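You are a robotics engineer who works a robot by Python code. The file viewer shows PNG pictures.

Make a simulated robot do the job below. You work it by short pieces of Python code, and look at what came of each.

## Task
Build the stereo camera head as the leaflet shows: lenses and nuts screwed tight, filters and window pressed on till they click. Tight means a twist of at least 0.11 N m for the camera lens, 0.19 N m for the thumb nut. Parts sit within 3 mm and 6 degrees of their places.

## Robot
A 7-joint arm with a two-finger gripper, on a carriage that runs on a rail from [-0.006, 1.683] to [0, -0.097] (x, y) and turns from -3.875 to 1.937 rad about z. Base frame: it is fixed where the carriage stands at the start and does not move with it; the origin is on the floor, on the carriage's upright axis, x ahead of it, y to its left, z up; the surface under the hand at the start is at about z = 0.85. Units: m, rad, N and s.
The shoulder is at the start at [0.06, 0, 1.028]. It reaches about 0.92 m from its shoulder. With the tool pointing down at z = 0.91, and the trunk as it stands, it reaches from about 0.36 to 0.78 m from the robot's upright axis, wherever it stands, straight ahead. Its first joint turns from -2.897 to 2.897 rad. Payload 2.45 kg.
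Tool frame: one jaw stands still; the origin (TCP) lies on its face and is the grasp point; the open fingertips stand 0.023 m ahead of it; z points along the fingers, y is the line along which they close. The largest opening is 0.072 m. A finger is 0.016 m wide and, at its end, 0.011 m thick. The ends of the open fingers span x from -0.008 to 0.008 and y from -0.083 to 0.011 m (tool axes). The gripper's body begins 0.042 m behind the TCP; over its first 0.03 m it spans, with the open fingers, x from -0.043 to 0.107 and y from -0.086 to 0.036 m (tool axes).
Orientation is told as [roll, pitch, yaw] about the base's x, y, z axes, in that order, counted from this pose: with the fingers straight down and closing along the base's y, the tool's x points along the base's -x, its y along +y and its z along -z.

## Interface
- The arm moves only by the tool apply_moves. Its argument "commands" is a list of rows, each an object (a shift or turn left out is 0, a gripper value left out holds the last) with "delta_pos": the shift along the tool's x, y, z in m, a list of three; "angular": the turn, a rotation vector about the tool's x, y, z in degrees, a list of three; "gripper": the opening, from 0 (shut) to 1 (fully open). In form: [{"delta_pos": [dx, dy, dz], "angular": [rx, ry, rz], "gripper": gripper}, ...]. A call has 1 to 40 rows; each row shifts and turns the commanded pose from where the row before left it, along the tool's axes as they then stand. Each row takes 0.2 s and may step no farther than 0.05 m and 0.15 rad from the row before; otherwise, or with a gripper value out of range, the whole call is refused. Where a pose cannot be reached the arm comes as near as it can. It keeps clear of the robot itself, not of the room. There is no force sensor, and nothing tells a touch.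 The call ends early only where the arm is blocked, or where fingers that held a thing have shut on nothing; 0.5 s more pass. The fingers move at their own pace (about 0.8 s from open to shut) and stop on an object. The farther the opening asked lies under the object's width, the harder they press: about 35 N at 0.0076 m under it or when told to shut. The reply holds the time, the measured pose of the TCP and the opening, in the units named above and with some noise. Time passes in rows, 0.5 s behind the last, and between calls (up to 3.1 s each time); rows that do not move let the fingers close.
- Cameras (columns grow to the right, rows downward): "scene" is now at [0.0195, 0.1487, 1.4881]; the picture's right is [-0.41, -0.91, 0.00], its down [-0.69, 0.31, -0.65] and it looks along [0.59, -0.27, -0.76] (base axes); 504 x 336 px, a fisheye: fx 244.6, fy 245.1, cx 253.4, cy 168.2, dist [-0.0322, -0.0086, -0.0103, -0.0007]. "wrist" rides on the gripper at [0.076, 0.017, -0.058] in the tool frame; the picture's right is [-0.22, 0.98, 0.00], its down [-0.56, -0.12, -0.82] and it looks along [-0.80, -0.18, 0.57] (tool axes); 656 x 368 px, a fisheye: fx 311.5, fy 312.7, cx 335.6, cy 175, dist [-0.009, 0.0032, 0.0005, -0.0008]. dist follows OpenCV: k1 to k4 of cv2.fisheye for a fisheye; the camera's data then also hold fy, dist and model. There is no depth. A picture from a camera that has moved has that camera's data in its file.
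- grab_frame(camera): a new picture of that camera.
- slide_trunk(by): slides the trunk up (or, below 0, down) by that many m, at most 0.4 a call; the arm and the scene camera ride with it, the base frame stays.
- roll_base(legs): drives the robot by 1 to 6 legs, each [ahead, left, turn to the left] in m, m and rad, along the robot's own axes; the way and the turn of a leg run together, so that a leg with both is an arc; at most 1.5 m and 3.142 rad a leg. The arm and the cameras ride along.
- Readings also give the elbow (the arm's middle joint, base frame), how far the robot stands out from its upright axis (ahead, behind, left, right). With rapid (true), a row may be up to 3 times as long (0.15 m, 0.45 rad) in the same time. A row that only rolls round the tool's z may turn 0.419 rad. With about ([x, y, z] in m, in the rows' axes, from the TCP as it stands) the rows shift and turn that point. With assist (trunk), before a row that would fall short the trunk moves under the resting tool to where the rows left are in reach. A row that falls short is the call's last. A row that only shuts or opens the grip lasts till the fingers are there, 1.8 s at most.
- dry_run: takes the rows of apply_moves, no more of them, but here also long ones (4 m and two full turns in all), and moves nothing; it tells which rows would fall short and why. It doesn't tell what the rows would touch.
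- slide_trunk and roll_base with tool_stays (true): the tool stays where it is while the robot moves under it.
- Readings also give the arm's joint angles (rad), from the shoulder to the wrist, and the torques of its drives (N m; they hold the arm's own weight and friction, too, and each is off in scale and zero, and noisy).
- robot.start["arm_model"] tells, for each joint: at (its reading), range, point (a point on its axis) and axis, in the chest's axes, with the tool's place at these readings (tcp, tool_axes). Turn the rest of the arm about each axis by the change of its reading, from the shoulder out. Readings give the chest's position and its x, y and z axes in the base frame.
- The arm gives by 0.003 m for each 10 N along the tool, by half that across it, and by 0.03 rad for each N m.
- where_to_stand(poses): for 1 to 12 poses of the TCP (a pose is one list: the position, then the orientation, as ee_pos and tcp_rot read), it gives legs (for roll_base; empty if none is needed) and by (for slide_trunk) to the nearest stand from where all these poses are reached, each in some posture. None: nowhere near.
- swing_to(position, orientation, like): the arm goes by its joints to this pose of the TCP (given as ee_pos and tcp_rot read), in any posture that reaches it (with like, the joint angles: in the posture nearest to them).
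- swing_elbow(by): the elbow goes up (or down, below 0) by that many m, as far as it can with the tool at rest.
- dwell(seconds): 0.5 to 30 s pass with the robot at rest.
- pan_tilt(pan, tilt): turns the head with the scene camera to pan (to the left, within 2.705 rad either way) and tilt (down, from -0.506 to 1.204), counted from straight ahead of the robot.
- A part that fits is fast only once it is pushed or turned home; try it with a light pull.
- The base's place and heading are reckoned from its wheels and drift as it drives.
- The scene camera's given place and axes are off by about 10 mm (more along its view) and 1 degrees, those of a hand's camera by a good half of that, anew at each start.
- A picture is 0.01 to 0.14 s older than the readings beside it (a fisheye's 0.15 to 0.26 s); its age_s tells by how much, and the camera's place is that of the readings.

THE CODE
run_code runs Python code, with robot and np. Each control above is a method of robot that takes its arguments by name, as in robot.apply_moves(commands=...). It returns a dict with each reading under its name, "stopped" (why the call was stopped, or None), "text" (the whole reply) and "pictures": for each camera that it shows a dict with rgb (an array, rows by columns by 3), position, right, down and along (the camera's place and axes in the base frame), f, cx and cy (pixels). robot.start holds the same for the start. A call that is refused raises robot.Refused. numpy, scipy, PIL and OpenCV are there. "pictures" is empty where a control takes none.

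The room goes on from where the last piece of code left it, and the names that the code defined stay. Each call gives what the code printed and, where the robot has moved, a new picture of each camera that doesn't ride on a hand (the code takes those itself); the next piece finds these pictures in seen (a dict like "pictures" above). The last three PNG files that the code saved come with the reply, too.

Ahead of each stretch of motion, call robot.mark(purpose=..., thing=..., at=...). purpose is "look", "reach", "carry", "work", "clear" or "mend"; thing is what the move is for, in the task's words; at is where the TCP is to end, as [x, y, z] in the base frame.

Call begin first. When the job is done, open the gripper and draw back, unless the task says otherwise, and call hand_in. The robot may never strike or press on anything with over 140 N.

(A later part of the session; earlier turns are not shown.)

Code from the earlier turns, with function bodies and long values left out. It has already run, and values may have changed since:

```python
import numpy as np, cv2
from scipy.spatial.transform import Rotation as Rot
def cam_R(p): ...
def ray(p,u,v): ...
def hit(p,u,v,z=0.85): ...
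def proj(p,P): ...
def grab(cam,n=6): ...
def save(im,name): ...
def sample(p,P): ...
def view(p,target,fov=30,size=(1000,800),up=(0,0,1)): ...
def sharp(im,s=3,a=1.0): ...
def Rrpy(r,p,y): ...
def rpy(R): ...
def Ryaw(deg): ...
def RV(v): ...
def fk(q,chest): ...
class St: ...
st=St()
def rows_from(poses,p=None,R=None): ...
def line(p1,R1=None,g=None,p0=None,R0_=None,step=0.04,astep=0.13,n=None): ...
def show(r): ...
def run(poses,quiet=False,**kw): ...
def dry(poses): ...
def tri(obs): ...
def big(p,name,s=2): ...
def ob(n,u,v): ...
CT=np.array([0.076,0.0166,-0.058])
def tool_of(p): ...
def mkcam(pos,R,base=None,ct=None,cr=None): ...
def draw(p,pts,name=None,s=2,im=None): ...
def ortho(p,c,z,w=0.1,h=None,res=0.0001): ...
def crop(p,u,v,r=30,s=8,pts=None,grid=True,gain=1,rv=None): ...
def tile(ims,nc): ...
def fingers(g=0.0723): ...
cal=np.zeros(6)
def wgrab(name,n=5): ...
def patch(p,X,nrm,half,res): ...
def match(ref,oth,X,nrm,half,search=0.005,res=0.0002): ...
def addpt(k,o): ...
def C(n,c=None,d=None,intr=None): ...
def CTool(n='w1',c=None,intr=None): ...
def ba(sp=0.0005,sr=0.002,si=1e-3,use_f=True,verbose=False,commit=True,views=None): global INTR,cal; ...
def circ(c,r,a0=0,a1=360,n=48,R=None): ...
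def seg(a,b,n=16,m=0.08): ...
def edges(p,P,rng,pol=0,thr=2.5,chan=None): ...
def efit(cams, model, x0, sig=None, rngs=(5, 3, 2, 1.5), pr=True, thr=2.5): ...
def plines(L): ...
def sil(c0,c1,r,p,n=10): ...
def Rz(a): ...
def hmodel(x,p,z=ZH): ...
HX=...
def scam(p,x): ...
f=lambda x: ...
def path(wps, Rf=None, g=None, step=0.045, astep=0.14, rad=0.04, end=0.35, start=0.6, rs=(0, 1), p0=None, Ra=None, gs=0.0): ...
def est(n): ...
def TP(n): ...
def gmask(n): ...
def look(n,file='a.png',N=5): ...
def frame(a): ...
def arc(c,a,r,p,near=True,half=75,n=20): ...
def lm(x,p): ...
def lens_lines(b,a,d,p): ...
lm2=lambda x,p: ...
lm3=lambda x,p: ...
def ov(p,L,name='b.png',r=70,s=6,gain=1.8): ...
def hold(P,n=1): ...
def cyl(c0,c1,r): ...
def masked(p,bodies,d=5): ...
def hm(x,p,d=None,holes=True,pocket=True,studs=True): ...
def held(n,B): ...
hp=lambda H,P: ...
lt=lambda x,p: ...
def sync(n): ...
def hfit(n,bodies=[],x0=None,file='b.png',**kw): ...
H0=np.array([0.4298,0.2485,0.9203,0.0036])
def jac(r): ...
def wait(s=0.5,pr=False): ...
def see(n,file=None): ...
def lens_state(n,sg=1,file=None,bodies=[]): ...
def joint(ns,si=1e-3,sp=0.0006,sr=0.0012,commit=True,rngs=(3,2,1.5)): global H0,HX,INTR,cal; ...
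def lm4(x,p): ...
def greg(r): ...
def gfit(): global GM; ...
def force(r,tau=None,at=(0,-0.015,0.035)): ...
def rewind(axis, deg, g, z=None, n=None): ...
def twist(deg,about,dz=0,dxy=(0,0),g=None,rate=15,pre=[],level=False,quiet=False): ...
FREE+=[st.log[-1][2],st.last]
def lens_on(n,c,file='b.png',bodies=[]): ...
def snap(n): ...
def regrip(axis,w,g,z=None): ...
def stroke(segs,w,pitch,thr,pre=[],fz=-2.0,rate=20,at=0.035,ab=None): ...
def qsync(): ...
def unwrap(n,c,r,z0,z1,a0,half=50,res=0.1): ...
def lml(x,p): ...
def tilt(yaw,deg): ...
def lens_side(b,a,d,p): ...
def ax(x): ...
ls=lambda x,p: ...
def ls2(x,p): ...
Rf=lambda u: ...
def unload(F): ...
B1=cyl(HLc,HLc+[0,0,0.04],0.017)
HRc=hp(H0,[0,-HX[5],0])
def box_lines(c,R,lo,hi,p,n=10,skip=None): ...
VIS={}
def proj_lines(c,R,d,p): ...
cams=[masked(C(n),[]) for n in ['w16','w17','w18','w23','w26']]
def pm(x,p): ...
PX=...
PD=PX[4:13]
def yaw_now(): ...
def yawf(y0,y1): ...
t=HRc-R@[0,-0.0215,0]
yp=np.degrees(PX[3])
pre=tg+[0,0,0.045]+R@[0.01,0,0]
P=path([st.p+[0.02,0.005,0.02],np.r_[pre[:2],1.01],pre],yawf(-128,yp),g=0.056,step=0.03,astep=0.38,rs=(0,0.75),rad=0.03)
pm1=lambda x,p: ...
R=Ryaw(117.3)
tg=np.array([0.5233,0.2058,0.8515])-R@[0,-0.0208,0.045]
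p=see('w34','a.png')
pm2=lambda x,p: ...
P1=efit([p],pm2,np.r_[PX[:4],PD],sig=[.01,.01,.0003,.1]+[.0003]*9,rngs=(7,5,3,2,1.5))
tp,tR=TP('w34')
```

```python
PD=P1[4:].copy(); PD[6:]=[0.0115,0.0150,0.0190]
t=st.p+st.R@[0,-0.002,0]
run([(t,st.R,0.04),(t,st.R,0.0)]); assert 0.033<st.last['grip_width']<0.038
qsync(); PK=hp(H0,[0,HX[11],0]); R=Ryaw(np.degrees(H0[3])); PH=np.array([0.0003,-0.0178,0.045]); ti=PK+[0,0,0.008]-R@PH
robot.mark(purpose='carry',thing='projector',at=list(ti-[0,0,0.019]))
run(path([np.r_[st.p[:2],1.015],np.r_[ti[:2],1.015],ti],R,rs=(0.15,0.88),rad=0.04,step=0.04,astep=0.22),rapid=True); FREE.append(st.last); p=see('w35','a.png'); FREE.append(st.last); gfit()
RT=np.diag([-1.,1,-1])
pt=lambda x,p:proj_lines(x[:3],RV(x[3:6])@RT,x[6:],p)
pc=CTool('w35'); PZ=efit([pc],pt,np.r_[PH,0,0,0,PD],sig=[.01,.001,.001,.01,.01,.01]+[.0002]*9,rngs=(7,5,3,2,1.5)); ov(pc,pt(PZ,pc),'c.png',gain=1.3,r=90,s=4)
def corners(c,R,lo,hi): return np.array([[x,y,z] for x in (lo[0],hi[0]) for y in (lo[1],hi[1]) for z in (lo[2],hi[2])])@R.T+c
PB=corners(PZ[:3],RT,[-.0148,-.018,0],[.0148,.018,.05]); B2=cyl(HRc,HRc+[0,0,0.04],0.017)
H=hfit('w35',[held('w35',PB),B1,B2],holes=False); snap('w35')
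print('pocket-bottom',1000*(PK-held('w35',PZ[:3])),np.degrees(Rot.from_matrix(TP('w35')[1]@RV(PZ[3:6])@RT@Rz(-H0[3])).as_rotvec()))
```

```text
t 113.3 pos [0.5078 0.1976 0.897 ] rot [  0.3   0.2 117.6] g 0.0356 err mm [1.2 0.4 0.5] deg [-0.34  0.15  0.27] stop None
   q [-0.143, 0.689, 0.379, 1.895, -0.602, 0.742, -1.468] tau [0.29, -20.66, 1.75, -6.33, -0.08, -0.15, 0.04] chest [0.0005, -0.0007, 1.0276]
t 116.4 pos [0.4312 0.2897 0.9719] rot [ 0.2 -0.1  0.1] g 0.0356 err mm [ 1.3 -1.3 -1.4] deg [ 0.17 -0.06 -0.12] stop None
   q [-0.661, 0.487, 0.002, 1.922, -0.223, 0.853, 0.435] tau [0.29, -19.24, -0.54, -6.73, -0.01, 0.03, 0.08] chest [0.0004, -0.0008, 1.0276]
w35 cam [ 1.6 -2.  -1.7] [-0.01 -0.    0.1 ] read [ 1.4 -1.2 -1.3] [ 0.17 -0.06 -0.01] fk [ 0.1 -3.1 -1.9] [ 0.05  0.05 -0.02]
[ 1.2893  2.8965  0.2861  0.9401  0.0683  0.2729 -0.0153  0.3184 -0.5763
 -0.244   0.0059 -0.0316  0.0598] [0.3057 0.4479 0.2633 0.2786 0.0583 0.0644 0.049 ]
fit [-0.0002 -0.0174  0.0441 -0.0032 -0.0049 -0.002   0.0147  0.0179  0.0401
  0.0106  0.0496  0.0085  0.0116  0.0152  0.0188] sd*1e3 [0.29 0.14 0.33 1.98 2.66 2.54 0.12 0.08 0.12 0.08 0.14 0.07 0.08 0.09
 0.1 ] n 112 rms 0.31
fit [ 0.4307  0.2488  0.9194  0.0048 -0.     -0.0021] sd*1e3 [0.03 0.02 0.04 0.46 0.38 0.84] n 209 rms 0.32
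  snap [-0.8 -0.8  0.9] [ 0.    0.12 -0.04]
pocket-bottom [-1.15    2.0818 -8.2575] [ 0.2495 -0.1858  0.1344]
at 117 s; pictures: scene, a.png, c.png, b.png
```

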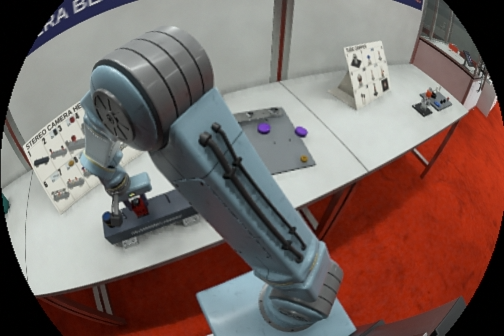

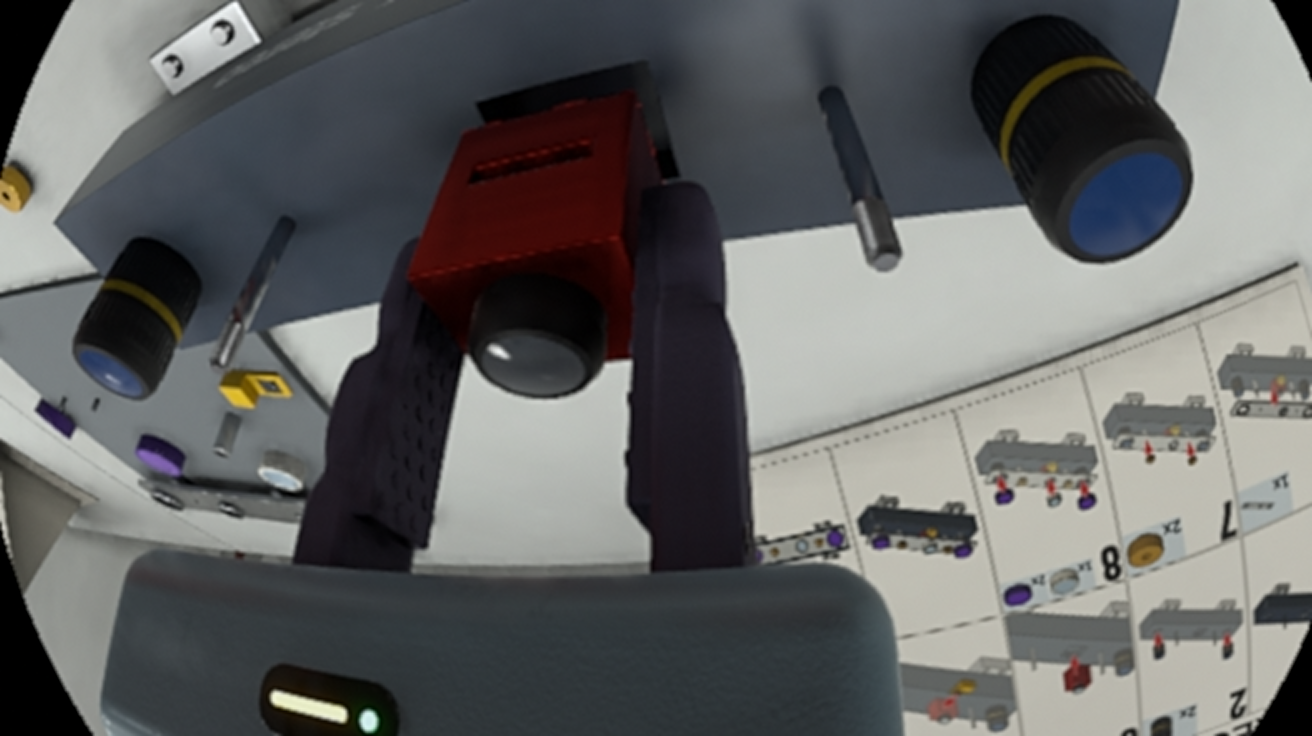

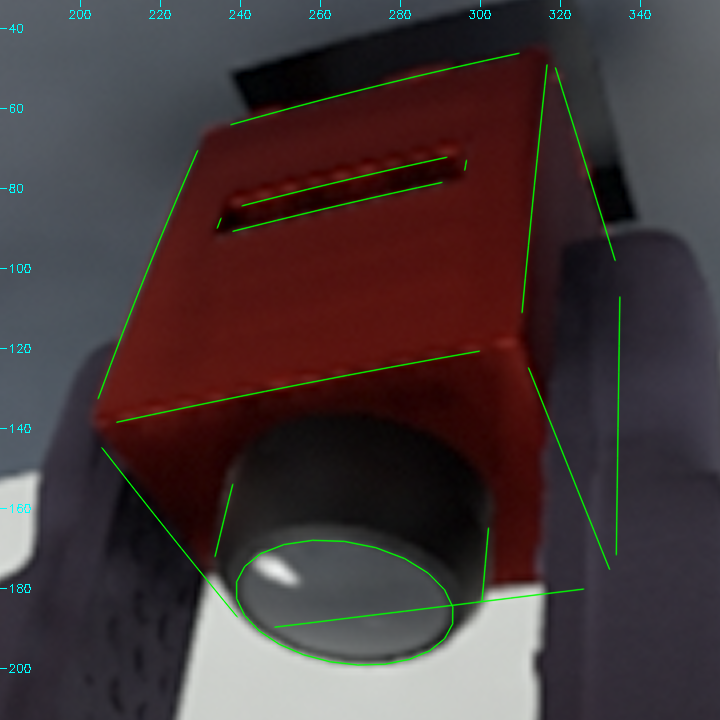

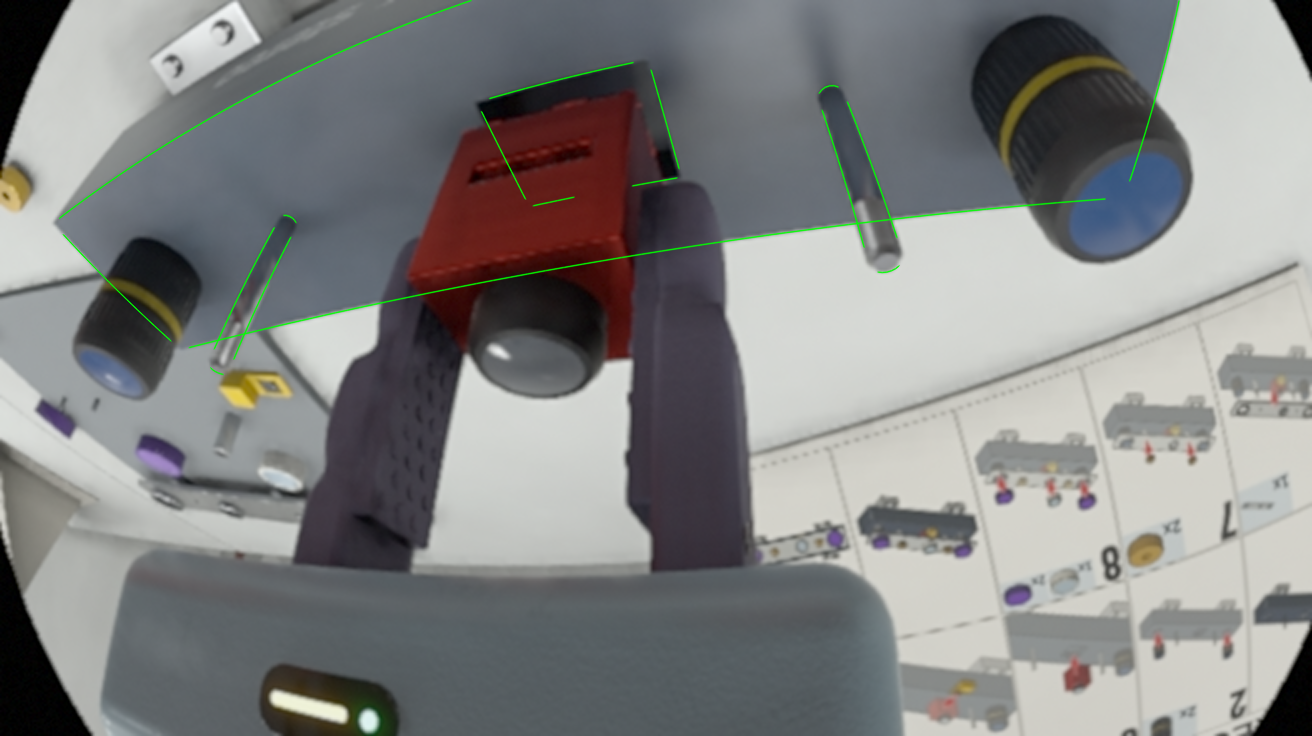

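```python
cc=CT+cal[:3]; PH=cc+(PZ[:3]-cc)*1.011; print(PH)
sync('w35'); d=PK+[0,0,0.0015]-held('w35',PH); print(d*1000)
run([(st.p+d+[0,0,0.002],st.R,None),(st.p+d,st.R,None)]); p=see('w36')
H=hfit('w36',[held('w36',PB),B1,B2],holes=False,file=None); snap('w36')
print('pocket-bottom',1000*(PK-held('w36',PH)),force(st.last)); save(crop(C('w36'),280,80,r=70,rv=50,s=7,gain=2),'a.png')
```

```text
[-0.001  -0.0178  0.0452]
[-1.9386  2.4957 -5.6384]
t 117.5 pos [0.4288 0.2912 0.9667] rot [ 0.2 -0.1  0.2] g 0.0356 err mm [ 0.1  0.2 -0.3] deg [ 0.11 -0.15 -0.03] stop None
   q [-0.668, 0.497, 0.002, 1.92, -0.22, 0.841, 0.445] tau [0.13, -19.11, -0.29, -6.63, -0.06, 0.01, 0.04] chest [0.0006, -0.0007, 1.0276]
w36 cam [1.1 0.9 0.3] [-0.05 -0.1   0.03] read [-0.  -0.  -0.2] [ 0.11 -0.15 -0.03] fk [ 0.4  0.3 -0.3] [-0.02 -0.06  0.01]
fit [ 0.4299  0.2472  0.9198  0.0035  0.0006 -0.0017] sd*1e3 [0.03 0.02 0.04 0.46 0.35 0.8 ] n 203 rms 0.29
  snap [0.  0.8 0.4] [-0.04  0.1   0.04]
pocket-bottom [-0.7082 -1.2789 -2.0319] [-0.26 -0.37  1.39 -0.04]
at 118 s; pictures: scene, a.png
```

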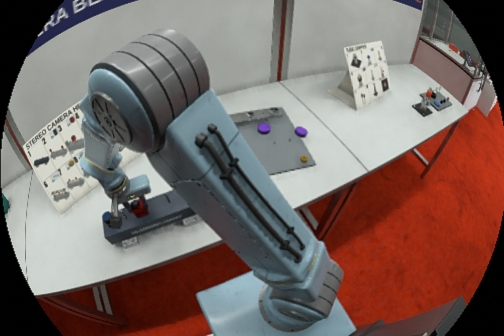

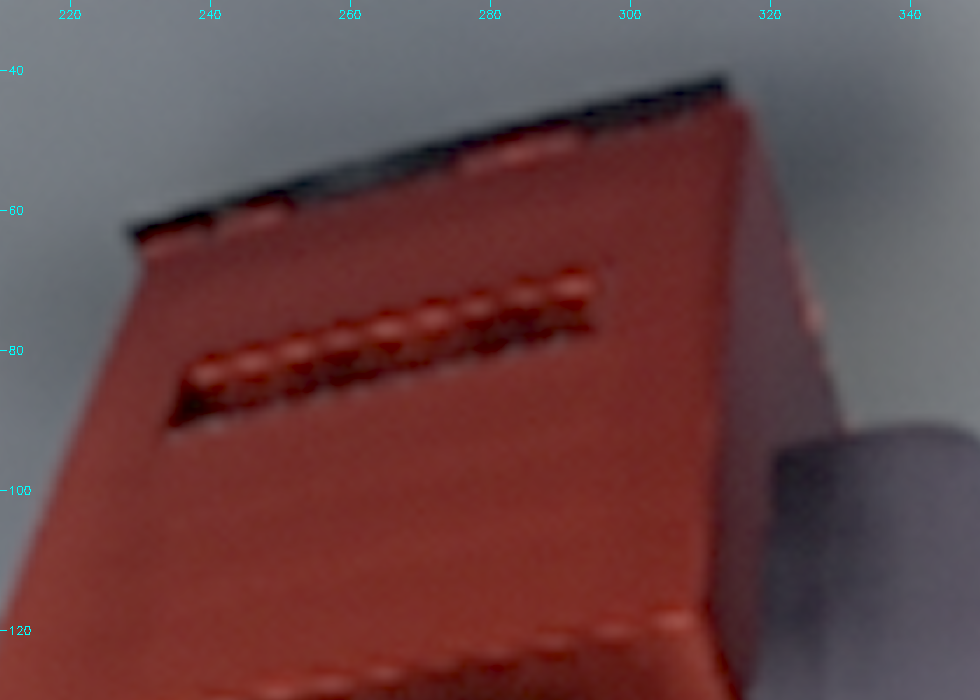

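```python
def pstate(n):
    p=see(n); H=hfit(n,[held(n,PB),B1,B2],holes=False,file=None); snap(n)
    print('pocket-bottom',1000*(PK-held(n,PH)),force(st.last,st.tau)); save(crop(C(n),280,80,r=70,rv=50,s=7,gain=2),'a.png')
sync('w36'); t=st.p+[-0.0005,-0.0011,0]
run([(t-[0,0,0.0007],st.R,None),(t-[0,0,0.0025],st.R,None),(t-[0,0,0.005],st.R,None)]); pstate('w37')
```

```text
t 119.0 pos [0.4271 0.2902 0.963 ] rot [ 0.2 -0.1  0.2] g 0.0356 err mm [-1.8 -1.   0.5] deg [ 0.13 -0.13 -0.07] stop None
   q [-0.667, 0.501, 0.002, 1.929, -0.215, 0.826, 0.449] tau [-0.19, -18.7, -0.48, -6.58, -0.1, 0.01, 0.08] chest [0.0005, -0.0007, 1.0276]
w37 cam [ 0.9 -0.3  1. ] [ 0.04 -0.08 -0.01] read [-1.8 -1.   0.4] [ 0.13 -0.13 -0.07] fk [-0.2 -0.8 -0.3] [ 0.01 -0.   -0.11]
fit [ 0.4298  0.2476  0.9202  0.0043  0.0014 -0.0012] sd*1e3 [0.03 0.02 0.04 0.46 0.34 0.77] n 183 rms 0.3
  snap [0.1 0.4 0.1] [-0.08  0.07 -0.01]
pocket-bottom [-0.1187  0.0723  2.1901] [-0.08 -0.06  0.17 -0.02]
at 120 s; pictures: scene, a.png
```

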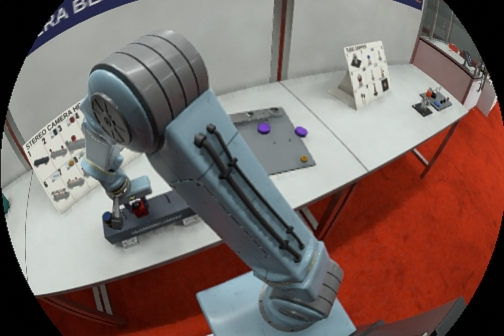

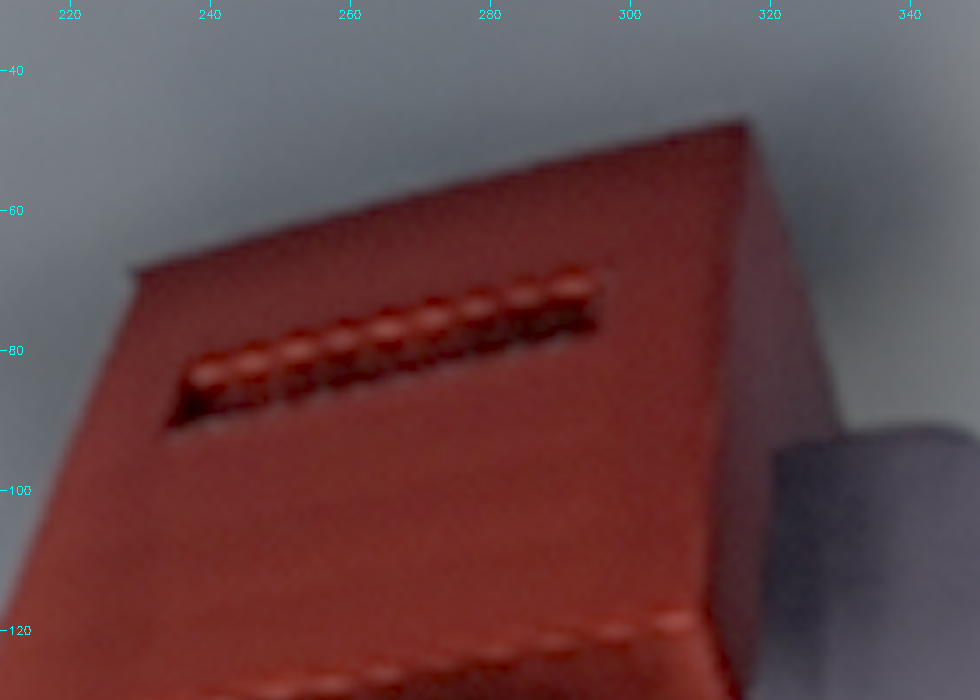

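```python
run([(st.p-[0,0,z],st.R,None) for z in (0.005,0.009,0.012)]); pstate('w38')
```

```text
t 120.3 pos [0.4286 0.2915 0.9544] rot [ 0.  -0.2  0.3] g 0.0356 err mm [-0.3  0.3  3.9] deg [-0.04 -0.24  0.04] stop None
   q [-0.67, 0.517, 0.0, 1.937, -0.211, 0.798, 0.459] tau [-0.95, -14.96, 0.52, -4.36, 0.09, 0.38, 0.06] chest [0.0004, -0.0009, 1.0278]
w38 cam [ 0.4 -0.8  3.6] [-0.14 -0.11  0.11] read [-0.3  0.4  3.9] [-0.04 -0.13  0.04] fk [-0.5 -0.9  3.2] [-0.1  -0.16 -0.01]
fit [ 0.4301  0.2481  0.9197  0.0048 -0.0002  0.0009] sd*1e3 [0.03 0.02 0.03 0.44 0.3  0.72] n 194 rms 0.29
  snap [-0.3 -0.2  0.6] [ 0.01 -0.05 -0.04]
pocket-bottom [-0.1905  0.3738 10.6998] [-2.26  0.42 -7.26 -0.04]
at 121 s; pictures: scene, a.png
```

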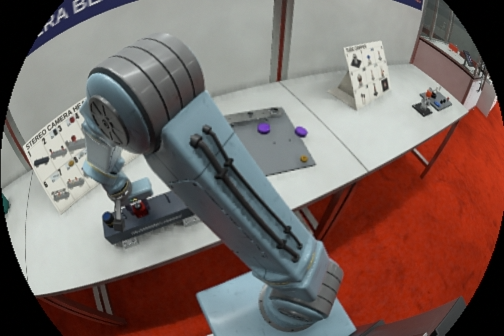

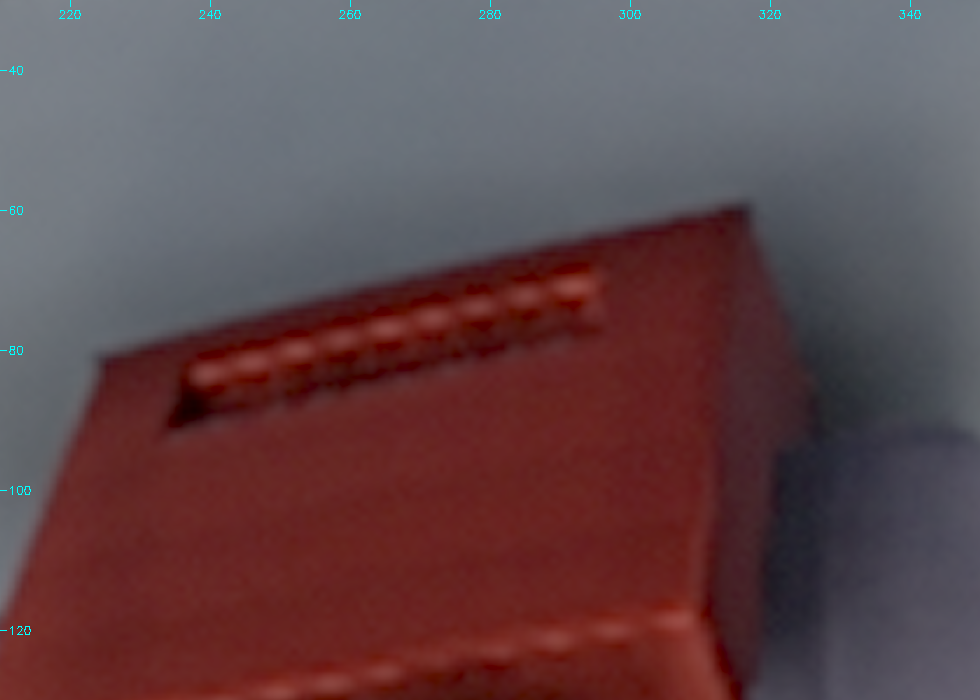

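```python
robot.mark(purpose='work',thing='projector (press home)',at=list(st.p+[0,0,0.003]))
run([(st.p+[0.0003,0,-0.003],st.R,None)]); pstate('w39')
print(tri([(C('w2'),254.7,41.5),(C('w1'),466,73),(C('w15'),70,208),(C('w16'),591,210)]))
print(tri([(C('w2'),252.5,61.5),(C('w1'),459,89.5),(C('w15'),78,216.5),(C('w16'),603.5,205)]))
print(tri([(C('w2'),271,64.5),(C('w1'),473.5,92.5),(C('w15'),86.5,217.5),(C('w16'),607,198.5),(C('w31'),625.5,18.7)]))
print(tri([(C('w2'),274,45),(C('w1'),480,76.5),(C('w15'),78,208.5),(C('w16'),593,203),(C('w31'),600,29)]))
print(tri([(C('w2'),302.7,44.5),(C('w1'),496.5,76),(C('w15'),92,203),(C('w16'),595.5,185.5)]))
print(tri([(C('w2'),297.5,63.5),(C('w1'),488,91),(C('w15'),101,212.5),(C('w16'),609,181)]))
print(tri([(C('w2'),258,35.5),(C('w1'),463.5,66.5),(C('w15'),73,199.5)]))
```

```text
t 121.2 pos [0.4286 0.2916 0.9543] rot [-0.2  0.   0.4] g 0.0356 err mm [-0.6  0.4  6.8] deg [-0.21 -0.07  0.1 ] stop None
   q [-0.67, 0.518, 0.0, 1.934, -0.211, 0.801, 0.457] tau [-0.22, -11.77, -0.09, -3.48, 0.13, -0.12, 0.05] chest [-0.0006, -0.0016, 1.0284]
w39 cam [ 0.2 -0.6  6.5] [-0.21 -0.09  0.1 ] read [-0.6  0.4  6.8] [-0.04 -0.13 -0.07] fk [-0.9 -1.3  7.1] [-0.13 -0.2   0.02]
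fit [ 0.4301  0.2481  0.9198  0.0041 -0.      0.0009] sd*1e3 [0.03 0.02 0.03 0.43 0.3  0.74] n 194 rms 0.3
  snap [-0.3 -0.2  0.5] [ 0.   -0.05  0.  ]
pocket-bottom [-0.1954  0.335  10.7746] [ -0.48   0.96 -15.82  -0.  ]
(array([ 0.5536, -0.0131,  0.8724]), [array([-1. ,  0.2]), array([0.6, 1.4]), array([ 0.1, -0.1]), array([-1. , -0.5])])
(array([ 0.5747, -0.0185,  0.8732]), [array([-0.7, -0.2]), array([0.4, 0.8]), array([ 0.4, -0.5]), array([-0.3,  0.3])])
(array([ 0.5794, -0.0008,  0.8732]), [array([-0.4, -0.3]), array([0.1, 0.7]), array([-0. , -0.3]), array([-0.4,  0.5]), array([ 0.3, -1.7])])
(array([0.5582, 0.0041, 0.8718]), [array([-1.2, -0.6]), array([0.4, 0.9]), array([0.1, 0. ]), array([-0.2,  0.2]), array([-0.6, -1.4])])
(array([0.5653, 0.0294, 0.8614]), [array([-0.6, -0.6]), array([-0. ,  0.6]), array([1.2, 0.4]), array([-1. ,  0.6])])
(array([0.5873, 0.0231, 0.8619]), [array([-0.1, -0.2]), array([0. , 0.6]), array([ 0.4, -0.4]), array([-0.2,  0.5])])
(array([ 0.5532, -0.0123,  0.8594]), [array([-0.7, -1. ]), array([0.3, 0.5]), array([0.4, 0.2])])
at 122 s; pictures: scene, a.png
```

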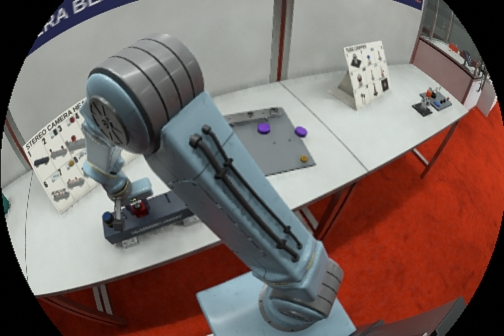

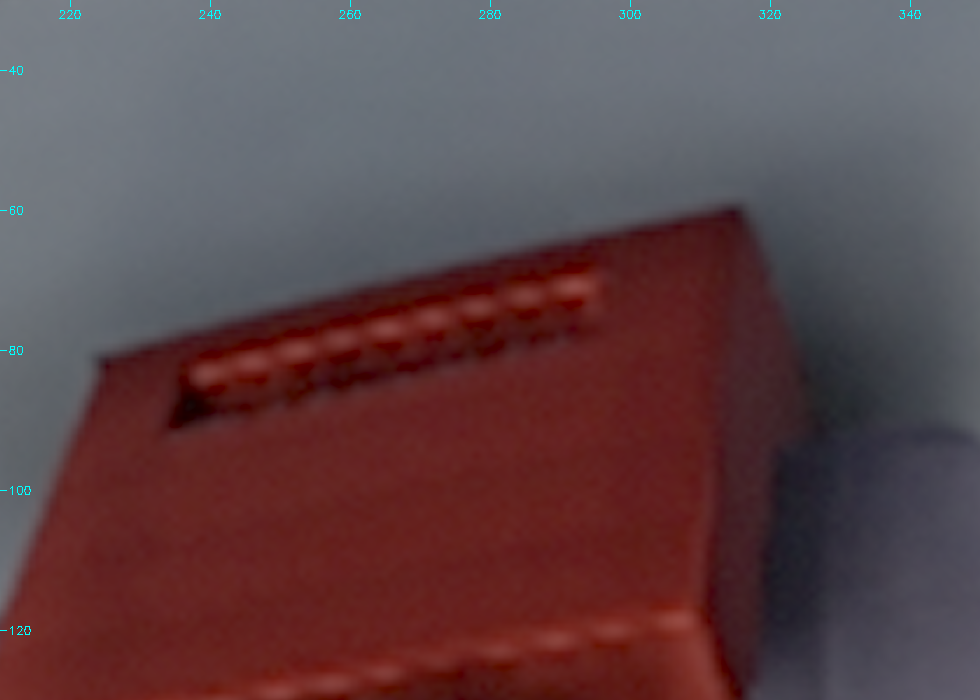

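```python
a=TP('w39')[0]; d=np.array([0,0,0.0066]); st.p=a-d; st.R=TP('w39')[1]; R=st.R
robot.mark(purpose='clear',thing='projector',at=list(a+[0,0.004,0.045]))
run([(a,R,None),(a,R,0.044),(a+[0,0.0035,0.003],R,None),(a+[0,0.004,0.022],R,None),(a+[0.003,0.004,0.047],R,None)],quiet=True)
CB=np.array([0.5665,-0.0071,0.858]); R=Ryaw(75); tg=CB-R@[-0.001,-0.015,0.0255]; pre=tg+[0,0,0.035]+R@[0.012,0,0]
robot.mark(purpose='reach',thing='pattern card',at=list(tg))
run(path([st.p+[0.05,-0.03,0.015],pre+[0,0.03,0.06],pre],R,g=0.038,rad=0.06,rs=(0.05,0.9))); FREE.append(st.last); p=see('w40','a.png')
def card_lines(c,R,d,p):
    bl,w,h,L,t=d; c=np.array(c); T=lambda P:np.array(P,float)@R.T+c; ye=dict(chan=[.6,.5,-.6])
    v=R.T@(p['position']-c); s=1 if VIS.setdefault((id(p),'cs'),v[1]>0) else -1
    M=[T(seg([-bl,-w,h],[-bl,w,h])),T(seg([bl,-w,h],[bl,w,h])),T(seg([-bl,w,h],[bl,w,h])),T(seg([-bl,-w,h],[bl,-w,h])),T(seg([-bl,-w,0],[-bl,w,0])),T(seg([-bl,-w,0],[-bl,-w,h],8)),T(seg([-bl,w,0],[-bl,w,h],8)),T(seg([-bl,s*w,0],[bl+L,s*w,0],24)),T(seg([bl+L,-w,t],[bl+L,w,t])),T(seg([bl+0.015,-s*w,t],[bl+L,-s*w,t],8)),T(seg([bl,s*w,t],[bl+L,s*w,t]))]
    return M
cm=lambda x,p:card_lines(x[:3],Rz(x[3]),x[4:],p)
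CX=efit([p],cm,np.r_[CB,np.radians(75),0.009,0.011,0.0145,0.026,0.003],sig=[.01,.01,.0005,.1,.001,.0003,.002,.002,.001],rngs=(7,5,3,2,1.5)); ov(p,cm(CX,p),gain=1.2,r=50,s=8)
```

```text
t 126.2 pos [ 0.5453 -0.0141  0.9159] rot [ 0.2 -0.1 74.8] g 0.038 err mm [-3.3  1.7 -2.6] deg [ 0.1   0.15 -0.23] stop None
   q [0.202, 0.627, 0.236, 1.899, -0.419, 0.749, -1.328] tau [-0.56, -20.35, 0.74, -6.66, -0.17, -0.15, 0.11] chest [-0.0002, -0.0004, 1.0265]
w40 cam [-1.5  0.5 -1.6] [ 0.11  0.01 -0.26] read [-3.2  1.7 -2.3] [ 0.1   0.15 -0.34] fk [-3.   0.4 -4.2] [ 0.05  0.2  -0.32]
fit [ 0.5662 -0.0075  0.8582  1.3081  0.009   0.011   0.0129  0.0363 -0.0036] sd*1e3 [0.25 0.31 0.49 3.57 0.06 0.06 0.1  0.5  0.42] n 107 rms 0.37
at 127 s; pictures: scene, a.png, b.png
```

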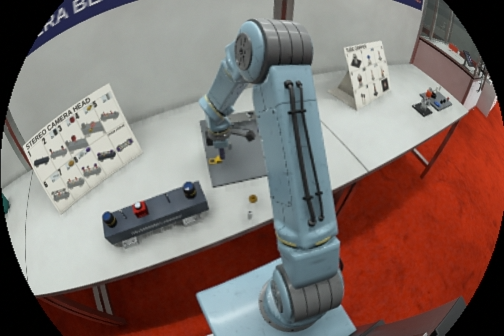

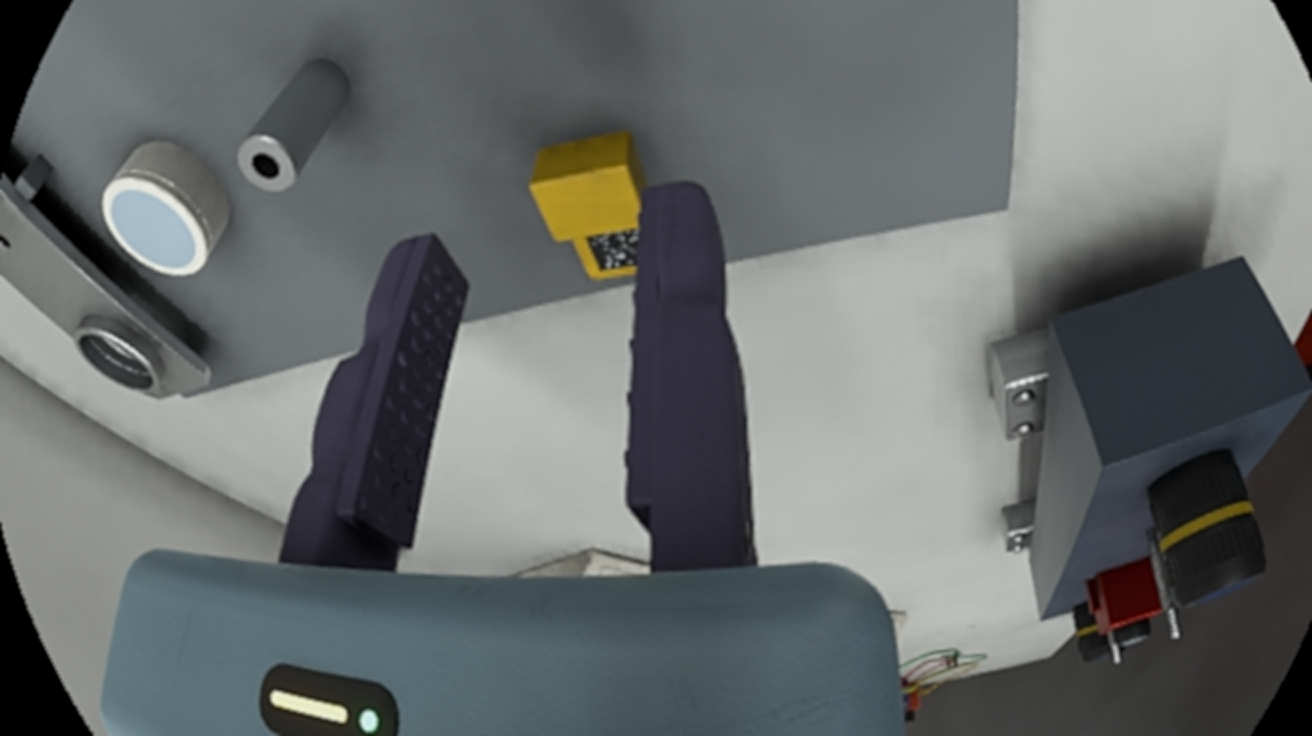

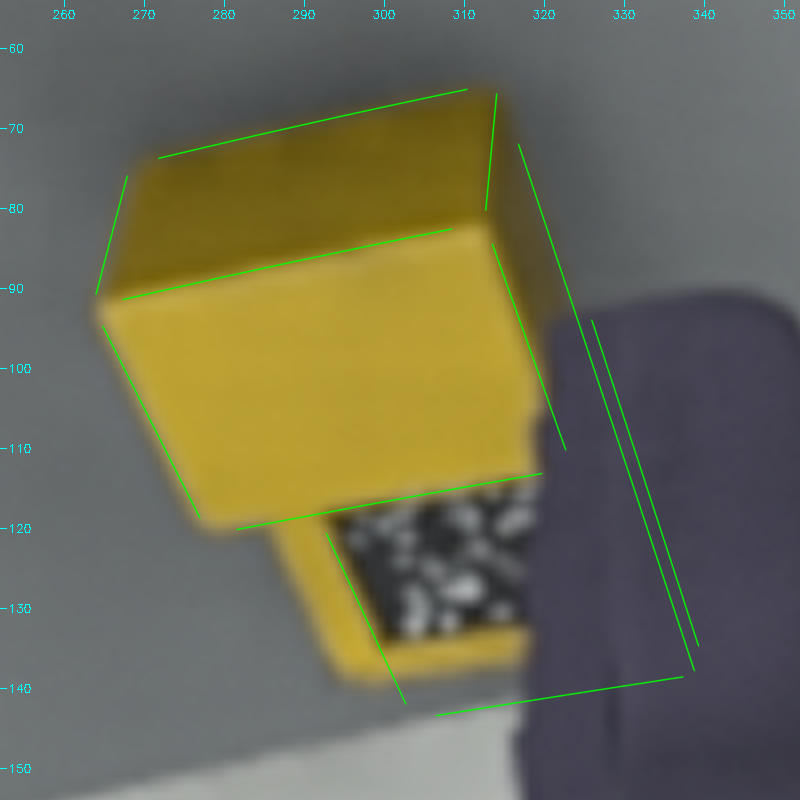

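```python
sync('w40'); R=Ryaw(75); tg=CX[:3]-R@[-0.001,-0.014,0.0258]
run(path([tg+[0,0,0.018],tg],R,step=0.018,rad=0.008)); FREE.append(st.last); p=see('w41','a.png'); print(force(st.last,st.tau))
cams=[C('w40'),p]
for j,q in enumerate(cams): q['j']=j
cm2=lambda x,p:card_lines(x[:3]+x[9:12]*(p['j']-.5),Rz(x[3]),x[4:9],p)
CX=efit(cams,cm2,np.r_[CX[:4],0.009,0.011,0.013,0.025,0.003,0,0,0],sig=[.01,.01,.002,.1,.001,.0003,.002,.001,.0003,.001,.001,.001],rngs=(5,3,2,1.5)); save(tile([ov(q,cm2(CX,q),None,gain=1.2,r=60,s=6) for q in cams],2),'b.png')
tp,tR=TP('w41'); print(tR.T@(CX[:3]+CX[9:]/2-tp))
```

```text
t 127.8 pos [ 0.5519 -0.0048  0.8843] rot [ 0.2 -0.1 74.7] g 0.038 err mm [-0.5  0.   0.3] deg [ 0.1   0.15 -0.34] stop None
   q [0.168, 0.693, 0.216, 1.89, -0.422, 0.679, -1.271] tau [-0.05, -21.32, 0.57, -5.5, -0.05, -0.23, 0.14] chest [-0.0002, -0.0005, 1.0265]
w41 cam [-0.8  0.   1.7] [ 0.08 -0.02 -0.25] read [-0.6 -0.1  0.5] [ 0.1   0.15 -0.34] fk [-0.2 -1.1 -0.6] [ 0.11  0.05 -0.36]
[ 0.13 -0.1  -0.4   0.02]
fit [ 0.5665 -0.0068  0.8578  1.2898  0.0092  0.0111  0.0128  0.0217  0.0032
 -0.0007 -0.0002  0.0011] sd*1e3 [0.74 0.87 1.32 2.17 0.12 0.15 0.18 0.34 0.15 0.14 0.18 0.45] n 225 rms 0.28
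[-0.0018 -0.0146  0.0269]
at 128 s; pictures: scene, a.png, b.png
```

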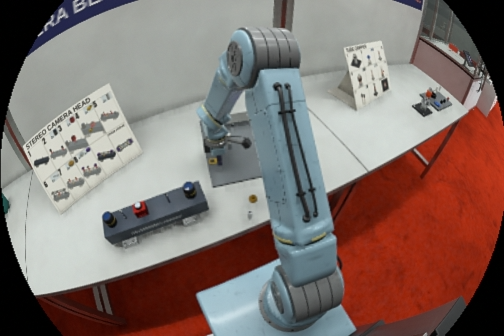

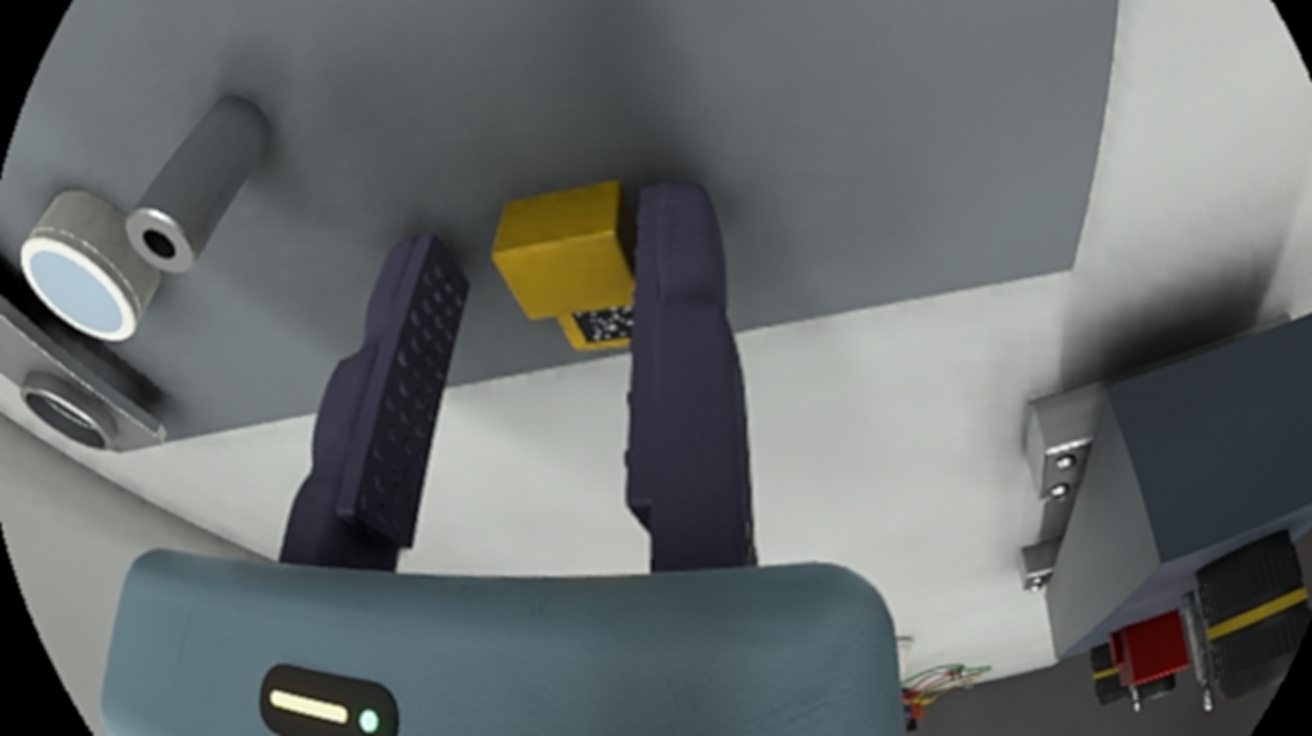

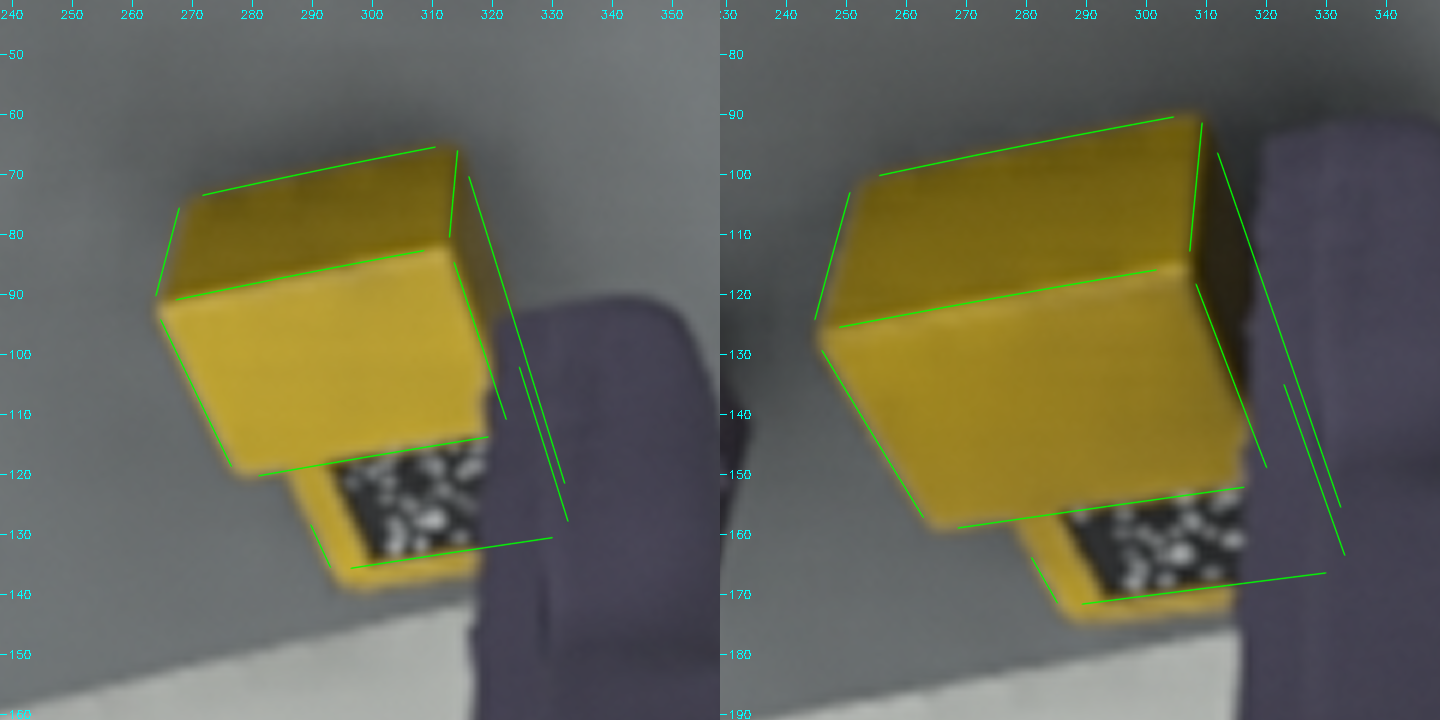

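```python
t=st.p+st.R@[0,-0.0034,0.0012]
run([(t,st.R,0.028),(t,st.R,0.0)]); assert 0.019<st.last['grip_width']<0.024
qsync(); R=Ryaw(np.degrees(H0[3])); CH=np.array([-0.0018,-0.011,0.0257])
PB0=PK+[0,0,-0.0107]
ti=PB0+Rz(H0[3])@[-0.0147-0.009-0.035,0,0.0165]-R@CH
robot.mark(purpose='carry',thing='pattern card',at=list(ti+[0.035,0,0]))
run(path([st.p+[0,0,0.04],st.p+[-0.04,0.04,0.125],np.r_[ti[0]-0.005,ti[1]-0.01,1.012],ti],R,rs=(0.1,0.85),rad=0.045)); FREE.append(st.last); p=see('w42','a.png'); FREE.append(st.last); gfit()
def card_lines(c,R,d,p):
    bl,w,h,L,t=d; c=np.array(c); T=lambda P:np.array(P,float)@R.T+c
    return [T(seg([-bl,-w,h],[-bl,w,h])),T(seg([bl,-w,h],[bl,w,h])),T(seg([-bl,w,h],[bl,w,h])),T(seg([-bl,-w,h],[bl,-w,h])),T(seg([-bl,-w,0],[-bl,w,0])),T(seg([-bl,-w,0],[-bl,-w,h],8)),T(seg([-bl,w,0],[-bl,w,h],8)),(T(seg([bl+L,-w,t],[bl+L,w,t])),dict(chan=[.5,.5,-1],pol=1)),T(seg([bl+0.015,-w,t],[bl+L,-w,t],8))]
ct=lambda x,p:card_lines(x[:3],RV(x[3:6])@RT,x[6:],p)
pc=CTool('w42'); CZ=efit([pc],ct,np.r_[CH,0,0,0,0.0091,0.011,0.0128,0.0257,0.003],sig=[.01,.0003,.002,.005,.005,.005,.0002,.0001,.0002,.001,.0002],rngs=(5,3,2,1.5)); ov(pc,ct(CZ,pc),'c.png',gain=1.3,r=60,s=6)
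```

```text
t 129.0 pos [ 0.5548 -0.0067  0.884 ] rot [ 0.2 -0.1 74.9] g 0.0209 err mm [-0.9 -1.   1.2] deg [ 0.16  0.14 -0.11] stop None
   q [0.169, 0.7, 0.216, 1.88, -0.426, 0.684, -1.279] tau [-0.44, -21.61, 0.84, -5.75, -0.01, -0.18, 0.1] chest [-0.0002, -0.0005, 1.0265]
t 132.3 pos [0.3678 0.2817 0.9509] rot [-0.2  0.1  0.4] g 0.0209 err mm [-1.4 -2.3 -0.9] deg [-0.23  0.06  0.16] stop None
   q [-0.674, 0.436, 0.089, 2.114, -0.251, 0.691, 0.63] tau [0.2, -16.66, -0.04, -5.75, -0.03, 0.07, 0.0] chest [-0.0003, -0.0006, 1.0265]
w42 cam [-0.1 -1.9 -1.9] [-0.31  0.01  0.24] read [-1.3 -2.4 -0.6] [-0.34  0.06  0.16] fk [-1.3 -2.  -2.3] [-0.23 -0.01  0.1 ]
[ 1.5926  2.4814  0.3945  0.9342  0.0692  0.2837 -0.025   0.2441 -0.5423
 -0.3397  0.0005 -0.0324  0.0596] [0.3042 0.4292 0.2583 0.2849 0.0597 0.0625 0.0519]
fit [ 0.0002 -0.0109  0.0242 -0.0056  0.0089  0.0047  0.0086  0.011   0.0134
  0.0264  0.003 ] sd*1e3 [0.48 0.26 0.54 4.25 4.43 3.87 0.08 0.1  0.12 0.33 0.19] n 61 rms 0.28
at 133 s; pictures: scene, a.png, c.png
```

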